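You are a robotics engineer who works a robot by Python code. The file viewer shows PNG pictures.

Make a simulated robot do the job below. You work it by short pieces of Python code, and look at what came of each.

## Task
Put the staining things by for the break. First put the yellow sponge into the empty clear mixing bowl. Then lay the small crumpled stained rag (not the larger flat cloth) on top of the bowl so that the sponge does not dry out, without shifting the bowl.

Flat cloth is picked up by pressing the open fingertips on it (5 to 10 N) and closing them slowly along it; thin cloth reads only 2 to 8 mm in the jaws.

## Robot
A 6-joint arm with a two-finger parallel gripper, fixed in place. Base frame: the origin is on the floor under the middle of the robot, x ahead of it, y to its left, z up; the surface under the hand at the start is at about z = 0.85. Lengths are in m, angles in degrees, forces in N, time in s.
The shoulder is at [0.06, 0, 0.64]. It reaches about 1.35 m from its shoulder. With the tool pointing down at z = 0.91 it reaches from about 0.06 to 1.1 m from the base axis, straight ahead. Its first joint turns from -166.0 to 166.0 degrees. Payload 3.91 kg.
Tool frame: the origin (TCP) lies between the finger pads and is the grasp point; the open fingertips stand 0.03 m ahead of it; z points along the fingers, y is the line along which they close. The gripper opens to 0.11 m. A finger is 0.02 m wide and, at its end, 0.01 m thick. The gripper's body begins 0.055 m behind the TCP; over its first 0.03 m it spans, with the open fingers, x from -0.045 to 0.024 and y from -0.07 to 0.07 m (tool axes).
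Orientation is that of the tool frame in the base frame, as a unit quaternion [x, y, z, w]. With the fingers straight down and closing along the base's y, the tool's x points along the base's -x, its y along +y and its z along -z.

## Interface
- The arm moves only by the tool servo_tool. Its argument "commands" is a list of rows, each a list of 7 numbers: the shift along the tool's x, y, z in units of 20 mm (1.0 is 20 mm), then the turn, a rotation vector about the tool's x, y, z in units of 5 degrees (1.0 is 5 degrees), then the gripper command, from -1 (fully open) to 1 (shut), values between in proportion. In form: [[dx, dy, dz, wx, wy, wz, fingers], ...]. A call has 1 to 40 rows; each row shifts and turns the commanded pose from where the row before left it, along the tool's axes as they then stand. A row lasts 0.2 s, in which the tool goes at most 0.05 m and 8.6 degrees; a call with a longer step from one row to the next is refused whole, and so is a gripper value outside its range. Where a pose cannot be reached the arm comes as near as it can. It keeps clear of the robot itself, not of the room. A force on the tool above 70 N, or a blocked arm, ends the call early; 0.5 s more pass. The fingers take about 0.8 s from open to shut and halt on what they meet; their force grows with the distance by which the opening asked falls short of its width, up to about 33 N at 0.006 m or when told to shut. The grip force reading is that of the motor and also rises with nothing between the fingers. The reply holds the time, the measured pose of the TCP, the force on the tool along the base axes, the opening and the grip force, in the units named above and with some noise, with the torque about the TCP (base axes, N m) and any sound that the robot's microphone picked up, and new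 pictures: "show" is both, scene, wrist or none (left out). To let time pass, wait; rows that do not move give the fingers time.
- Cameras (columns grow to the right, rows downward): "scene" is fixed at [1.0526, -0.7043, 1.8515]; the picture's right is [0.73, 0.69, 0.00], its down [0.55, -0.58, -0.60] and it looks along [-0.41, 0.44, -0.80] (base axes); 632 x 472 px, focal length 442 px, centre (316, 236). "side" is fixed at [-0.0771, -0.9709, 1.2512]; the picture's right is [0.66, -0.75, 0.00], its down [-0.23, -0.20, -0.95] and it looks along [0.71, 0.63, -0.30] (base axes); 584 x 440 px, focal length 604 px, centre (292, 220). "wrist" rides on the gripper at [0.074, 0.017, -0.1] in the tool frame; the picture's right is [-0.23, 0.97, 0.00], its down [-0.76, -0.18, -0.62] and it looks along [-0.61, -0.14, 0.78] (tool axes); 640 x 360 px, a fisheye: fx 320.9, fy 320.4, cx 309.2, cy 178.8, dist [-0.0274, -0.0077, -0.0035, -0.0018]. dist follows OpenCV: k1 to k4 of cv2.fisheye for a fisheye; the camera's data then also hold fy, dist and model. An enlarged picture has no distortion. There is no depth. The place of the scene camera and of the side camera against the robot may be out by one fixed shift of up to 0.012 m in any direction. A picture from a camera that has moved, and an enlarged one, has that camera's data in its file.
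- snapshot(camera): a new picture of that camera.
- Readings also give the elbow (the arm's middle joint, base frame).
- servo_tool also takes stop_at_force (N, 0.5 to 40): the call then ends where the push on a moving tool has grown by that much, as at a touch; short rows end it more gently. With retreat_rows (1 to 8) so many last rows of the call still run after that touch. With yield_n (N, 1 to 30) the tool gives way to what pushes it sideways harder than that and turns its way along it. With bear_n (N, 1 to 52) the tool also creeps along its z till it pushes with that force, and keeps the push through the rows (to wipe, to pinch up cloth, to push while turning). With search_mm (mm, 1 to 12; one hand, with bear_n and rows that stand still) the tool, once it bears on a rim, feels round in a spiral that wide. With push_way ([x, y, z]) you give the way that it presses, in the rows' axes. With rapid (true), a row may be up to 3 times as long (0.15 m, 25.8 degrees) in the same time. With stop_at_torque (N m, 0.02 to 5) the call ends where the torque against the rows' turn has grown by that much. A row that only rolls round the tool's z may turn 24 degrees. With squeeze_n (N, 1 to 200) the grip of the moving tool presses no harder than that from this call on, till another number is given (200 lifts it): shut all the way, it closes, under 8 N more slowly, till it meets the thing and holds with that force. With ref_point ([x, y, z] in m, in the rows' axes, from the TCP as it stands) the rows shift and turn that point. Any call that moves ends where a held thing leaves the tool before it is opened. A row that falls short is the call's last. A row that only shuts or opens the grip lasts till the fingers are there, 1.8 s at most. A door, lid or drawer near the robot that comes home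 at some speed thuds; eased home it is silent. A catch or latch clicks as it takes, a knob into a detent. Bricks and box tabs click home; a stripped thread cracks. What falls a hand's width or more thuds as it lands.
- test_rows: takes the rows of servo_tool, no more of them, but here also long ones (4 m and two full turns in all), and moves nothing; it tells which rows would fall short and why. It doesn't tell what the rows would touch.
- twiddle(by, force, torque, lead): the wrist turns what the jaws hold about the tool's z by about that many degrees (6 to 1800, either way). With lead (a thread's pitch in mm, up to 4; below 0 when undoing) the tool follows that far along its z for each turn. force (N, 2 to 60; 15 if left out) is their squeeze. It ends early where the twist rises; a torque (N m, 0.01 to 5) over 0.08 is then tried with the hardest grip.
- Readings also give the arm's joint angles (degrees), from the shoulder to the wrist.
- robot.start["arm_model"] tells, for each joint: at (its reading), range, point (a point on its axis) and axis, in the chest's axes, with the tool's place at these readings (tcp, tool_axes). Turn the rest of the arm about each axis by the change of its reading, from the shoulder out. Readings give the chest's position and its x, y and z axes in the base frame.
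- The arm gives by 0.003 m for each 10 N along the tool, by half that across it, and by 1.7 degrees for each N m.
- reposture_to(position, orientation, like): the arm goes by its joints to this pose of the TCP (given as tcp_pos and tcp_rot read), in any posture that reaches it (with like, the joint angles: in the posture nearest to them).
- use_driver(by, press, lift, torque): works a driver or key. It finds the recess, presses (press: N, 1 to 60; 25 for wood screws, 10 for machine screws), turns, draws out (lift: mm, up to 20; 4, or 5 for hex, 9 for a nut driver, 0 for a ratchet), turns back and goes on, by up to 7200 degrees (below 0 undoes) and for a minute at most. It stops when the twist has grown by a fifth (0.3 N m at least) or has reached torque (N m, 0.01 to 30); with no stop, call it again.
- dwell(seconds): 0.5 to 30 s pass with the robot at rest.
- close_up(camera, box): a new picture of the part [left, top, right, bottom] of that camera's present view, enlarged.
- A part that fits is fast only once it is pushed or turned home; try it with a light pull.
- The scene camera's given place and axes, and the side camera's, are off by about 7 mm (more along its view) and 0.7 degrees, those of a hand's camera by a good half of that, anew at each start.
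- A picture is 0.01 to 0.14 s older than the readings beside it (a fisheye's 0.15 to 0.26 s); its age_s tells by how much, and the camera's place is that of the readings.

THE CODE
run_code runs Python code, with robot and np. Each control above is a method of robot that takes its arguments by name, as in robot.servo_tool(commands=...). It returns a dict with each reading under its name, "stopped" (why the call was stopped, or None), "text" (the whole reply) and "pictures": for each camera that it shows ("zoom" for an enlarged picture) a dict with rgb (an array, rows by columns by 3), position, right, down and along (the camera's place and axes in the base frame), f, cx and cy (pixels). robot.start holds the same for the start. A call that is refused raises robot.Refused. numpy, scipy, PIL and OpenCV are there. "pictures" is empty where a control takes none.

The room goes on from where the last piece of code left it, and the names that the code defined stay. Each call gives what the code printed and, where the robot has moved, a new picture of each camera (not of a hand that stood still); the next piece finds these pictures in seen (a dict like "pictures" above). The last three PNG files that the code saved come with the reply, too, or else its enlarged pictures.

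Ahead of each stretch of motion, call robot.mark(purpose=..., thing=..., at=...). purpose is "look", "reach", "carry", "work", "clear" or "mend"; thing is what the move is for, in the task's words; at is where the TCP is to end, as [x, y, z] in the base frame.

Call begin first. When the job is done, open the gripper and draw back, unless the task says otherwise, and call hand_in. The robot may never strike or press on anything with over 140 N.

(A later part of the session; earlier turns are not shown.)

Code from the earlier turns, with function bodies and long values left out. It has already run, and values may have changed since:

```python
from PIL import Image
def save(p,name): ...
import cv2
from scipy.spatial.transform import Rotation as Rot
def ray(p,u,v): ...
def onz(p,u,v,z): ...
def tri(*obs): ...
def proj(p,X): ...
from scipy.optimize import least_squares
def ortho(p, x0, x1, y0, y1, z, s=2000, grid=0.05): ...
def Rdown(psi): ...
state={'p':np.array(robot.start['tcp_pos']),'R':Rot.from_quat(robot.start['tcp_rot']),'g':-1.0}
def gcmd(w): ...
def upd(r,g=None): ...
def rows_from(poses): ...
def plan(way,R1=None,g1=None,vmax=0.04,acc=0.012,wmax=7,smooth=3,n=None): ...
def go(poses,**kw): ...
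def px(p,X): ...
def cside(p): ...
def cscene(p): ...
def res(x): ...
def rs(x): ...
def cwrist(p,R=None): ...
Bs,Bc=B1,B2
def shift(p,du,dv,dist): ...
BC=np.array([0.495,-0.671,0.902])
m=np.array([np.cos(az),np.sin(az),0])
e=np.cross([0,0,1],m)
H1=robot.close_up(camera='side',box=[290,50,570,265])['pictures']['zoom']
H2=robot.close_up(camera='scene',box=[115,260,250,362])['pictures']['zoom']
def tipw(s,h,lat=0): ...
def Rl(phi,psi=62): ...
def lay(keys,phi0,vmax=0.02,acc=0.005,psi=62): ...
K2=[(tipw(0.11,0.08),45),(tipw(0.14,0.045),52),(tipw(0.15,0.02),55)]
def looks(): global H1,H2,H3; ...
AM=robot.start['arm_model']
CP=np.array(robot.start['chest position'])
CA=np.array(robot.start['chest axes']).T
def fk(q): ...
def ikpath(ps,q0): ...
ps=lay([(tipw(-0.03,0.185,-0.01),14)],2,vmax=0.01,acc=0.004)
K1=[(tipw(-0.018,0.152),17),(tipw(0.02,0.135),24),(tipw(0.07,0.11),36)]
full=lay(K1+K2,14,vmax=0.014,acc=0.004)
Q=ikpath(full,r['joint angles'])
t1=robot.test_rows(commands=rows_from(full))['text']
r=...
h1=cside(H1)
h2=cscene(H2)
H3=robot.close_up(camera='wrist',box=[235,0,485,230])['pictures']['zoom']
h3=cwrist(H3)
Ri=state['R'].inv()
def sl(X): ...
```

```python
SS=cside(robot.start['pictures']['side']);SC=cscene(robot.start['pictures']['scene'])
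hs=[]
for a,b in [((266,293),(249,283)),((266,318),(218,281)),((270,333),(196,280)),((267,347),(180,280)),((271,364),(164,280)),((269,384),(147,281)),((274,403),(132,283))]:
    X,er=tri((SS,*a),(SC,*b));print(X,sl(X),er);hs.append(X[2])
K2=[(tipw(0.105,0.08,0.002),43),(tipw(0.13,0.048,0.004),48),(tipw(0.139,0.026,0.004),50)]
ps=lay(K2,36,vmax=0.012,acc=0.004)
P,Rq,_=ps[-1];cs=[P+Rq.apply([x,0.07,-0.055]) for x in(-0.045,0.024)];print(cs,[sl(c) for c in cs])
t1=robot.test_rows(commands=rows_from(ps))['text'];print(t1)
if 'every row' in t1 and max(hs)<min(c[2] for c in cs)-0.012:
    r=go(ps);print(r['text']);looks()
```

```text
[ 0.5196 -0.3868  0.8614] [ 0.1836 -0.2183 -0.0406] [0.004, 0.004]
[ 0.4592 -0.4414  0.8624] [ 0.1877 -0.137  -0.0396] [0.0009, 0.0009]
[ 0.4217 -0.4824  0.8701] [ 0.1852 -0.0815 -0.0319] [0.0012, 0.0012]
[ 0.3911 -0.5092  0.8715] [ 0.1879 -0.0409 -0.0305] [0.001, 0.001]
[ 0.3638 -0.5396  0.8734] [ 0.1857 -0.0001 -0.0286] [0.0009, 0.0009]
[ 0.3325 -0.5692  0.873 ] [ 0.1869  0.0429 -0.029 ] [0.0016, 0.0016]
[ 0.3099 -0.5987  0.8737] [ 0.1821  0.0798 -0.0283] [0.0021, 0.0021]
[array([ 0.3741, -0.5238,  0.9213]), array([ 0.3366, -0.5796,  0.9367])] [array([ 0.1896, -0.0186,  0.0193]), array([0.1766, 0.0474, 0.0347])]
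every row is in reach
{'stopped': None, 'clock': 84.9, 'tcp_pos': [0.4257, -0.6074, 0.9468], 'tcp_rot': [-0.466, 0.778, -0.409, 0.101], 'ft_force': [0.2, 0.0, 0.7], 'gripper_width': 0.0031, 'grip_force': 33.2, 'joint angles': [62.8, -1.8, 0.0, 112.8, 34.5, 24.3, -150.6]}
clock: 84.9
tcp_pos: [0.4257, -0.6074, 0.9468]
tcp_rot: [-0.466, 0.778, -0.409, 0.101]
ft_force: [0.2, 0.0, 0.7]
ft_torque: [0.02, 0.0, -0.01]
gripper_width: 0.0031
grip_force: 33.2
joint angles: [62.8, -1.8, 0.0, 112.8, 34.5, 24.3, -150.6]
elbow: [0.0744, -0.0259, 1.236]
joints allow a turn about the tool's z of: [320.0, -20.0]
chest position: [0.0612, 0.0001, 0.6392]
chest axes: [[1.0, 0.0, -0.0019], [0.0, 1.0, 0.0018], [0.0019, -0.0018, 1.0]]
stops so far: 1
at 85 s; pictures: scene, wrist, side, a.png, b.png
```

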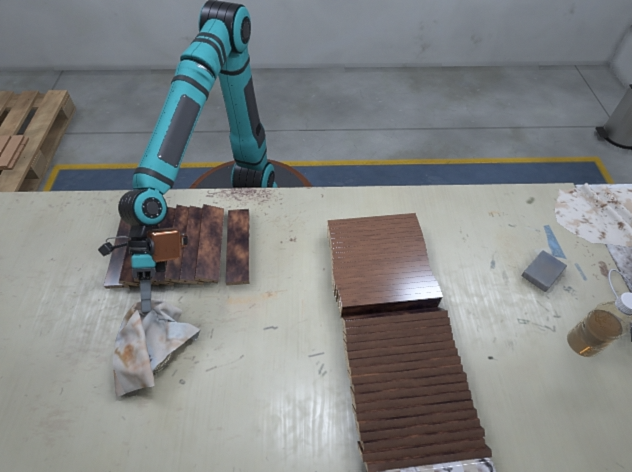

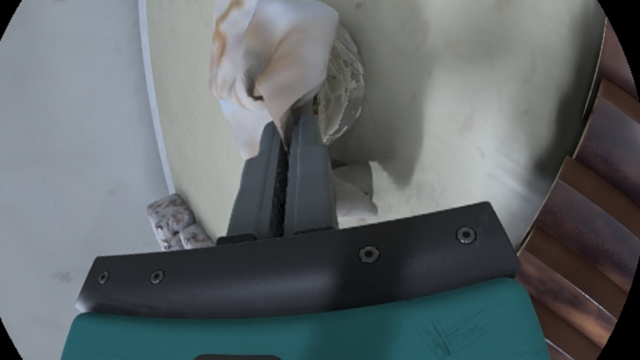

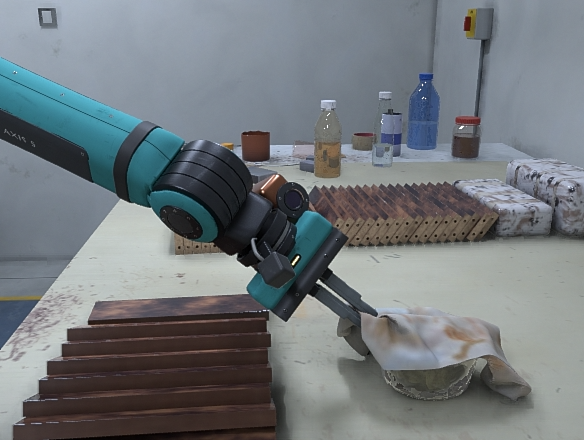

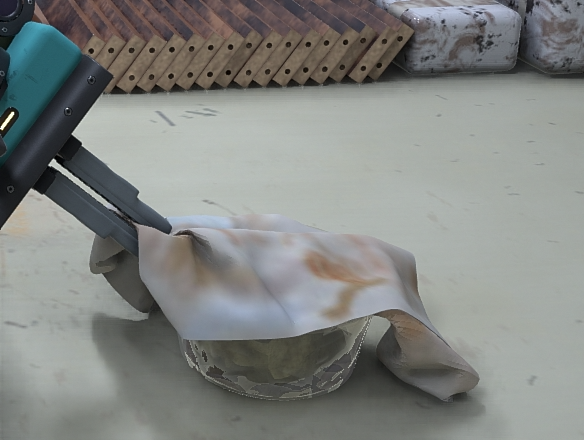

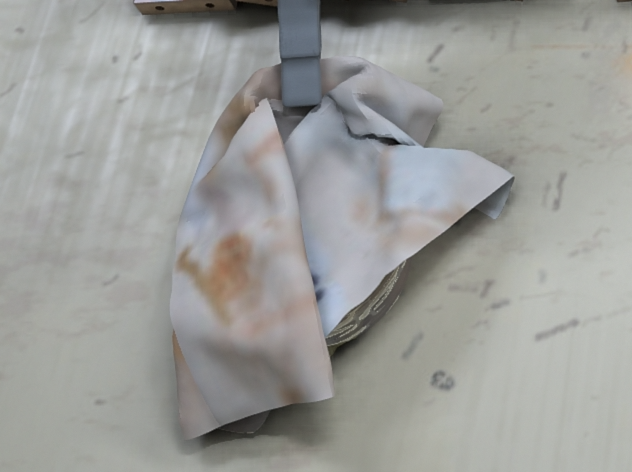

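```python
def overlay(p,name):
    im=p['rgb'].copy()
    for rad,z,col in((0.0655,0.902,(255,0,0)),(0.058,0.902,(0,160,255)),(0.0505,0.85,(0,255,0))):
        for t in np.linspace(0,2*np.pi,90):
            u,v=proj(p,[BC[0]+rad*np.cos(t),BC[1]+rad*np.sin(t),z]);cv2.circle(im,(int(round(u)),int(round(v))),1,col,-1)
    Image.fromarray(im).save(name)
J2=robot.close_up(camera='scene',box=[95,300,205,385])['pictures']['zoom'];overlay(cscene(J2),'a.png');save(J2,'b.png')
J1=robot.close_up(camera='side',box=[355,295,495,400])['pictures']['zoom'];overlay(cside(J1),'c.png')
```

```text
at 85 s; pictures: a.png, b.png, c.png
```

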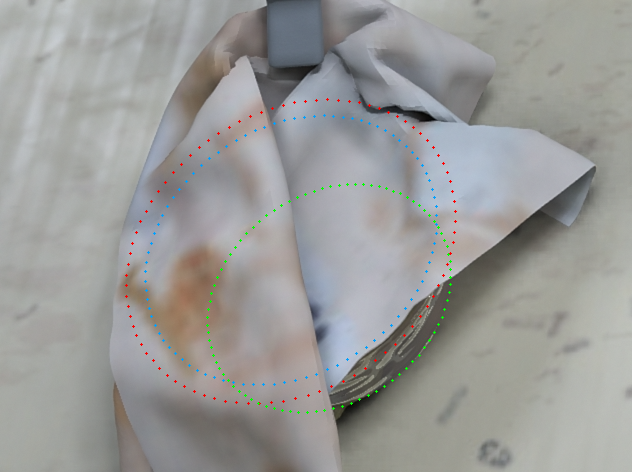

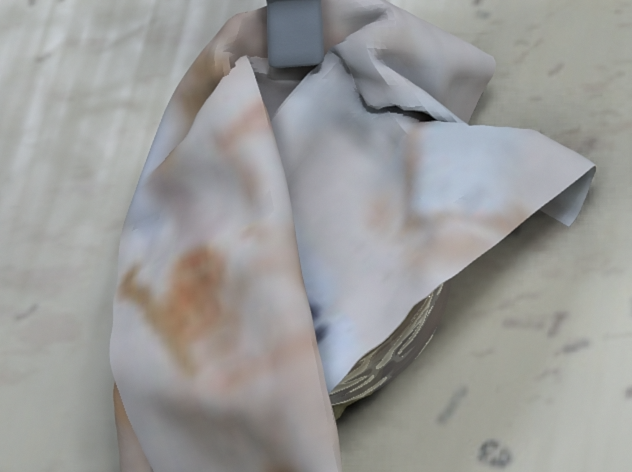

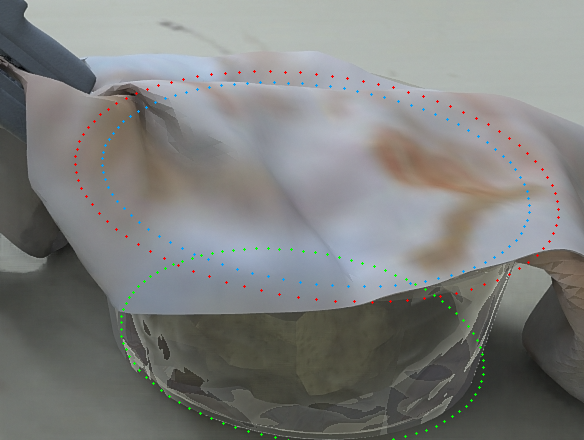

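```python
ps=lay([(tipw(0.131,0.022,0.0),50)],50,vmax=0.004,acc=0.003)
P,Rq,_=ps[-1]
robot.mark(purpose='carry',thing='small crumpled stained rag',at=list(map(float,P)))
ps+=[(P,Rq,gcmd(w)) for w in (0.012,0.026,0.04)]
r=go(ps);looks()
J2=robot.close_up(camera='scene',box=[95,300,205,385])['pictures']['zoom'];overlay(cscene(J2),'c.png')
```

```text
{'stopped': None, 'clock': 86.9, 'tcp_pos': [0.4323, -0.6083, 0.9437], 'tcp_rot': [-0.464, 0.777, -0.412, 0.105], 'ft_force': [0.3, 0.3, -0.5], 'gripper_width': 0.0406, 'grip_force': 0.0, 'joint angles': [62.4, -1.4, 0.0, 112.9, 35.7, 23.4, -151.4]}
at 87 s; pictures: scene, wrist, side, a.png, b.png, c.png
```

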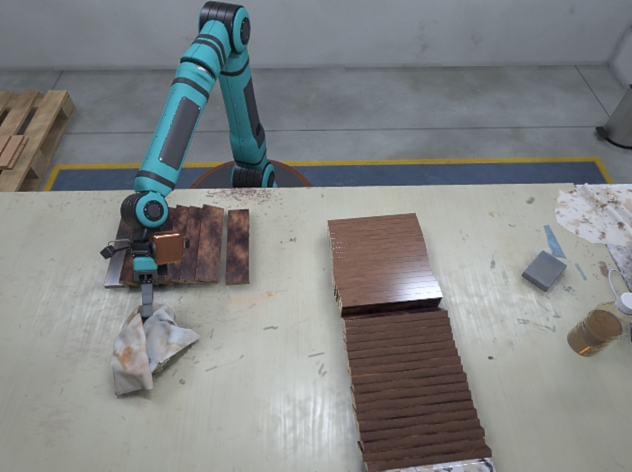

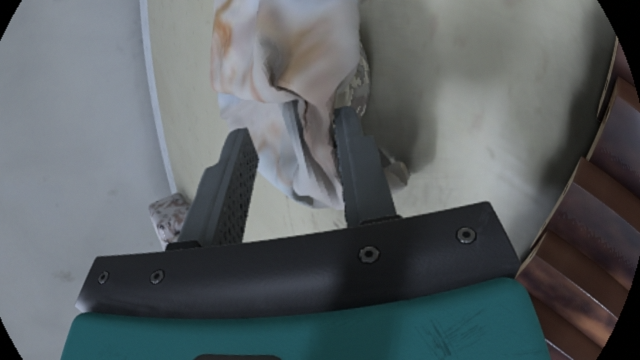

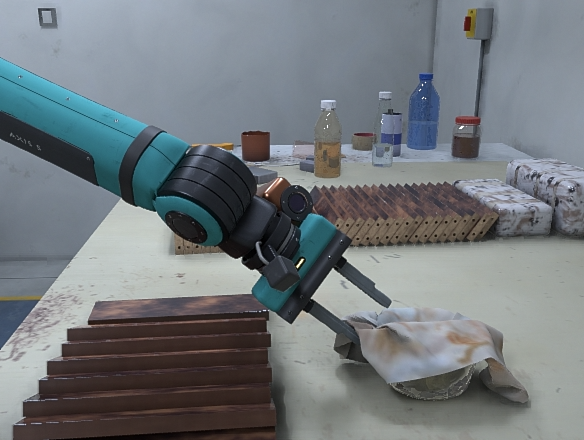

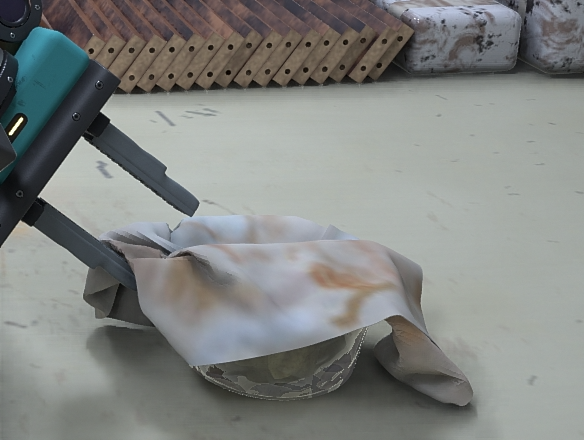

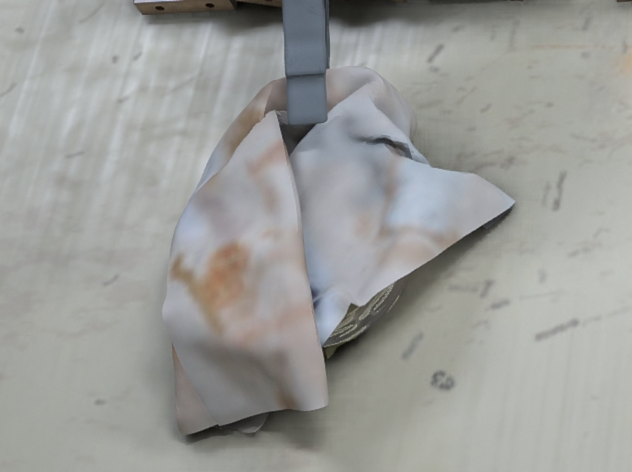

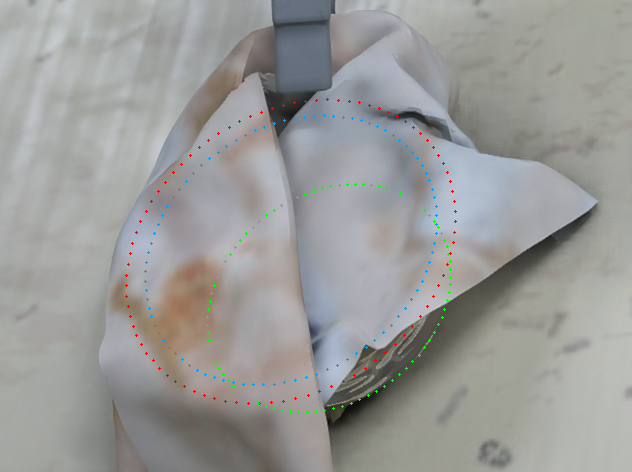

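```python
K3=[(tipw(0.165,0.029),50),(tipw(0.195,0.05),49),(tipw(0.215,0.11),42),(tipw(0.225,0.19),30)]
ps=lay(K3,50,vmax=0.022,acc=0.003)
robot.mark(purpose='clear',thing='small crumpled stained rag',at=list(map(float,ps[-1][0])))
Q=ikpath(ps,r['joint angles']);print(Q[::2])
t1=robot.test_rows(commands=rows_from(ps))['text'];print(t1)
if 'every row' in t1:
    r=go(ps);print(r['text']);looks()
    J2=robot.close_up(camera='scene',box=[95,300,205,385])['pictures']['zoom'];overlay(cscene(J2),'c.png')
```

```text
[[  62.4      -1.5364    0.      112.8827   34.5457   23.8205 -150.5808]
 [  62.8147   -2.7692    0.      114.0024   34.9641   24.1337 -151.2035]
 [  63.5844   -5.0428    0.      115.5688   35.0419   25.1458 -151.6   ]
 [  64.4664   -7.9146    0.      115.4908   31.1663   28.9578 -147.9907]
 [  64.5189   -8.9591    0.      110.7005   22.2132   37.9594 -139.114 ]
 [  64.1804   -8.5134    0.      104.5331   16.0369   48.0141 -133.0628]
 [  63.7899   -7.4699    0.       99.2856   12.5948   56.0936 -129.8112]
 [  63.4732   -6.4624    0.       95.6684   10.769    61.3794 -128.145 ]
 [  63.3382   -6.0046    0.       94.226    10.1308   63.4216 -127.5748]]
every row is in reach
{'stopped': None, 'clock': 90.7, 'tcp_pos': [0.3725, -0.5481, 1.1185], 'tcp_rot': [-0.5, 0.826, -0.251, 0.063], 'ft_force': [0.0, 0.1, 1.1], 'gripper_width': 0.0406, 'grip_force': 0.0, 'joint angles': [63.4, -6.0, 0.0, 94.2, 10.3, 63.4, -127.9]}
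clock: 90.7
tcp_pos: [0.3725, -0.5481, 1.1185]
tcp_rot: [-0.5, 0.826, -0.251, 0.063]
ft_force: [0.0, 0.1, 1.1]
ft_torque: [-0.03, 0.0, -0.03]
gripper_width: 0.0406
grip_force: 0.0
joint angles: [63.4, -6.0, 0.0, 94.2, 10.3, 63.4, -127.9]
elbow: [0.0527, 0.0127, 1.233]
joints allow a turn about the tool's z of: [300.0, -40.0]
chest position: [0.0609, -0.0008, 0.6396]
chest axes: [[1.0, 0.0, -0.0017], [0.0, 1.0, 0.0014], [0.0017, -0.0014, 1.0]]
stops so far: 1
at 91 s; pictures: scene, wrist, side, a.png, b.png, c.png
```

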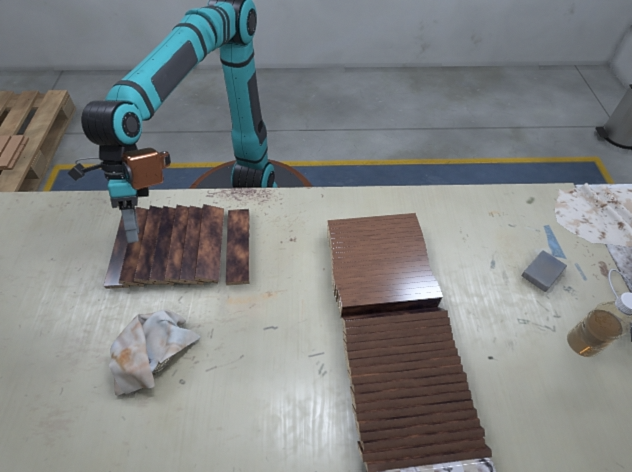

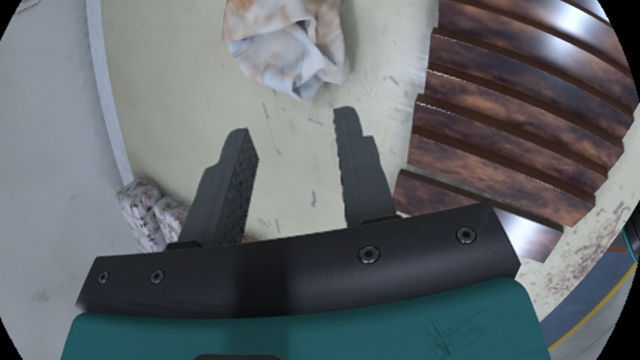

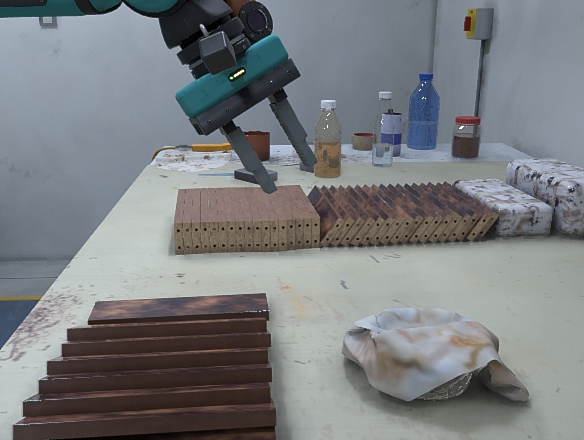

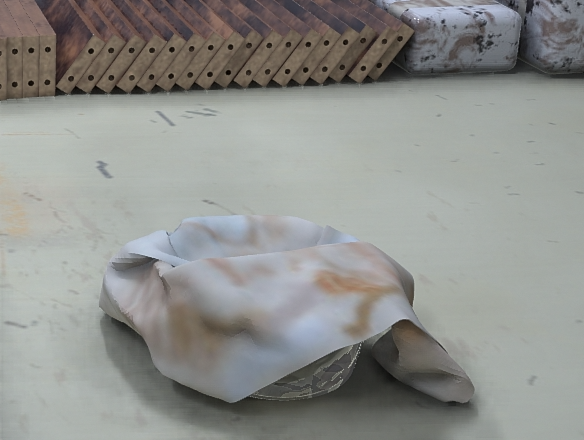

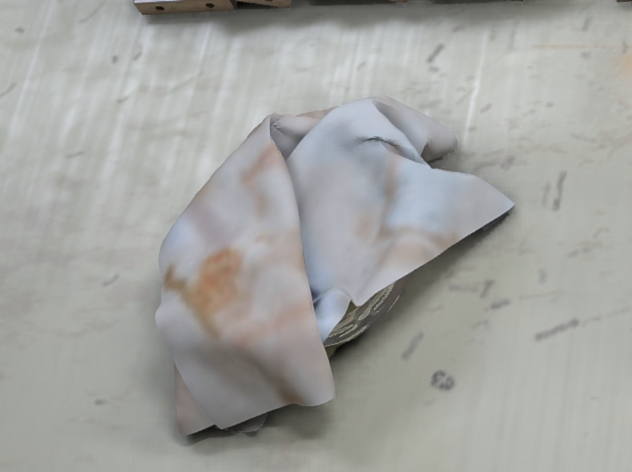

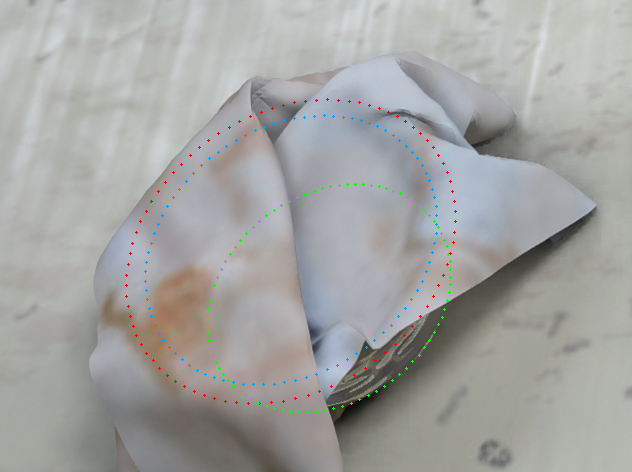

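```python
Jprev=J2
r_=robot.dwell(seconds=2)
J2=robot.close_up(camera='scene',box=[95,300,205,385])['pictures']['zoom'];overlay(cscene(J2),'a.png')
J1=robot.close_up(camera='side',box=[355,295,495,400])['pictures']['zoom']
Image.fromarray(np.hstack([Bs['rgb'],J1['rgb']])).save('b.png')
now=robot.snapshot(camera='scene')['pictures']['scene']['rgb'].astype(int)
Image.fromarray(np.clip(np.abs(now-robot.start['pictures']['scene']['rgb'])*3,0,255).astype('u1')).save('c.png')
```

```text
at 93 s; pictures: scene, wrist, side, a.png, b.png, c.png
```

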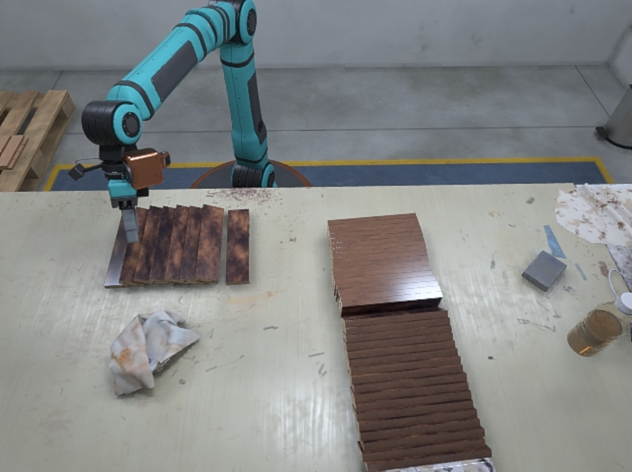

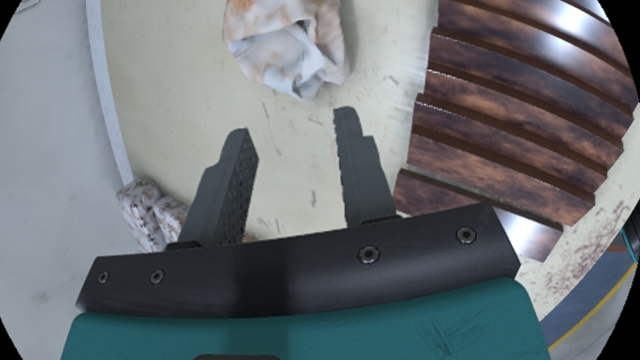

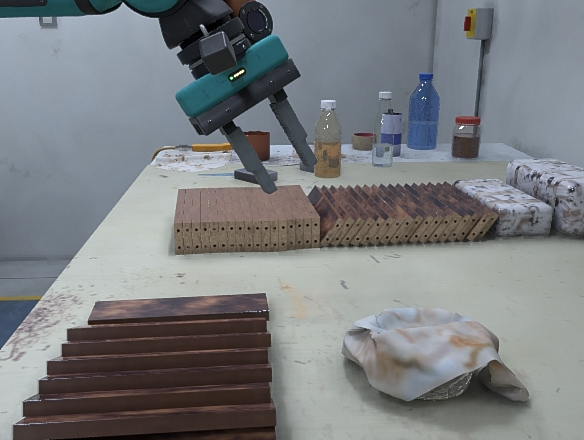

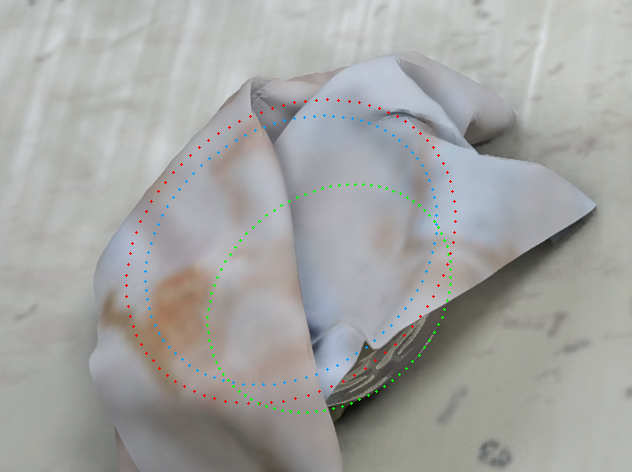

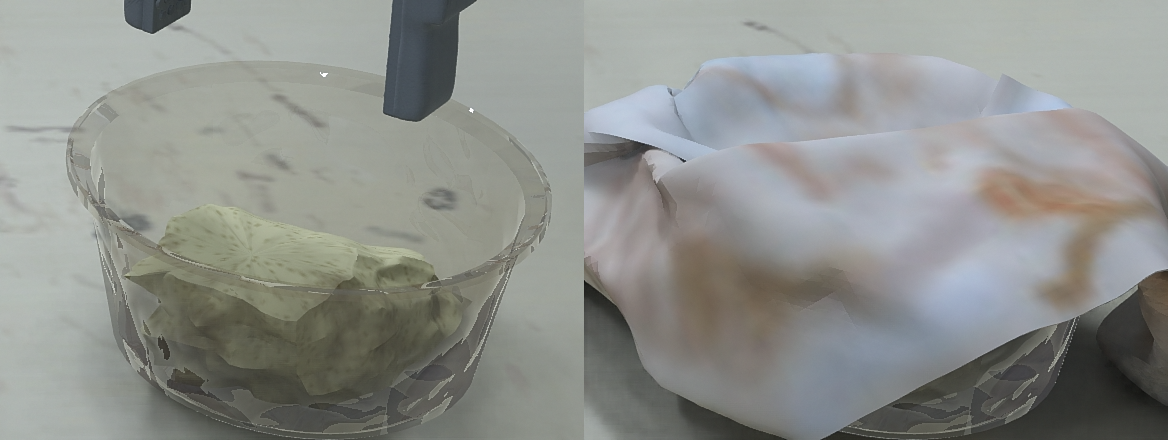

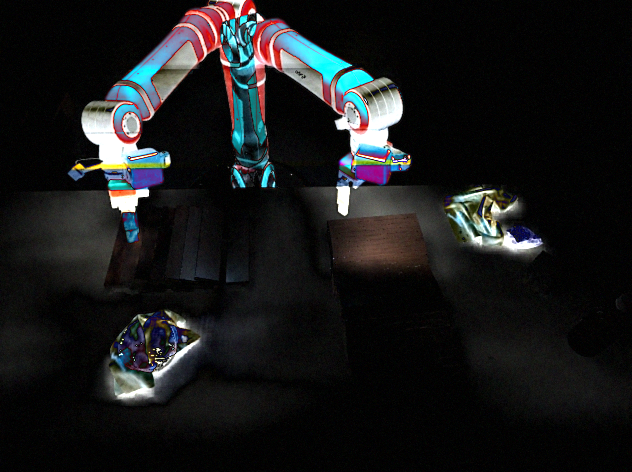

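Request:
hand_in()

```text
Handed in.
```

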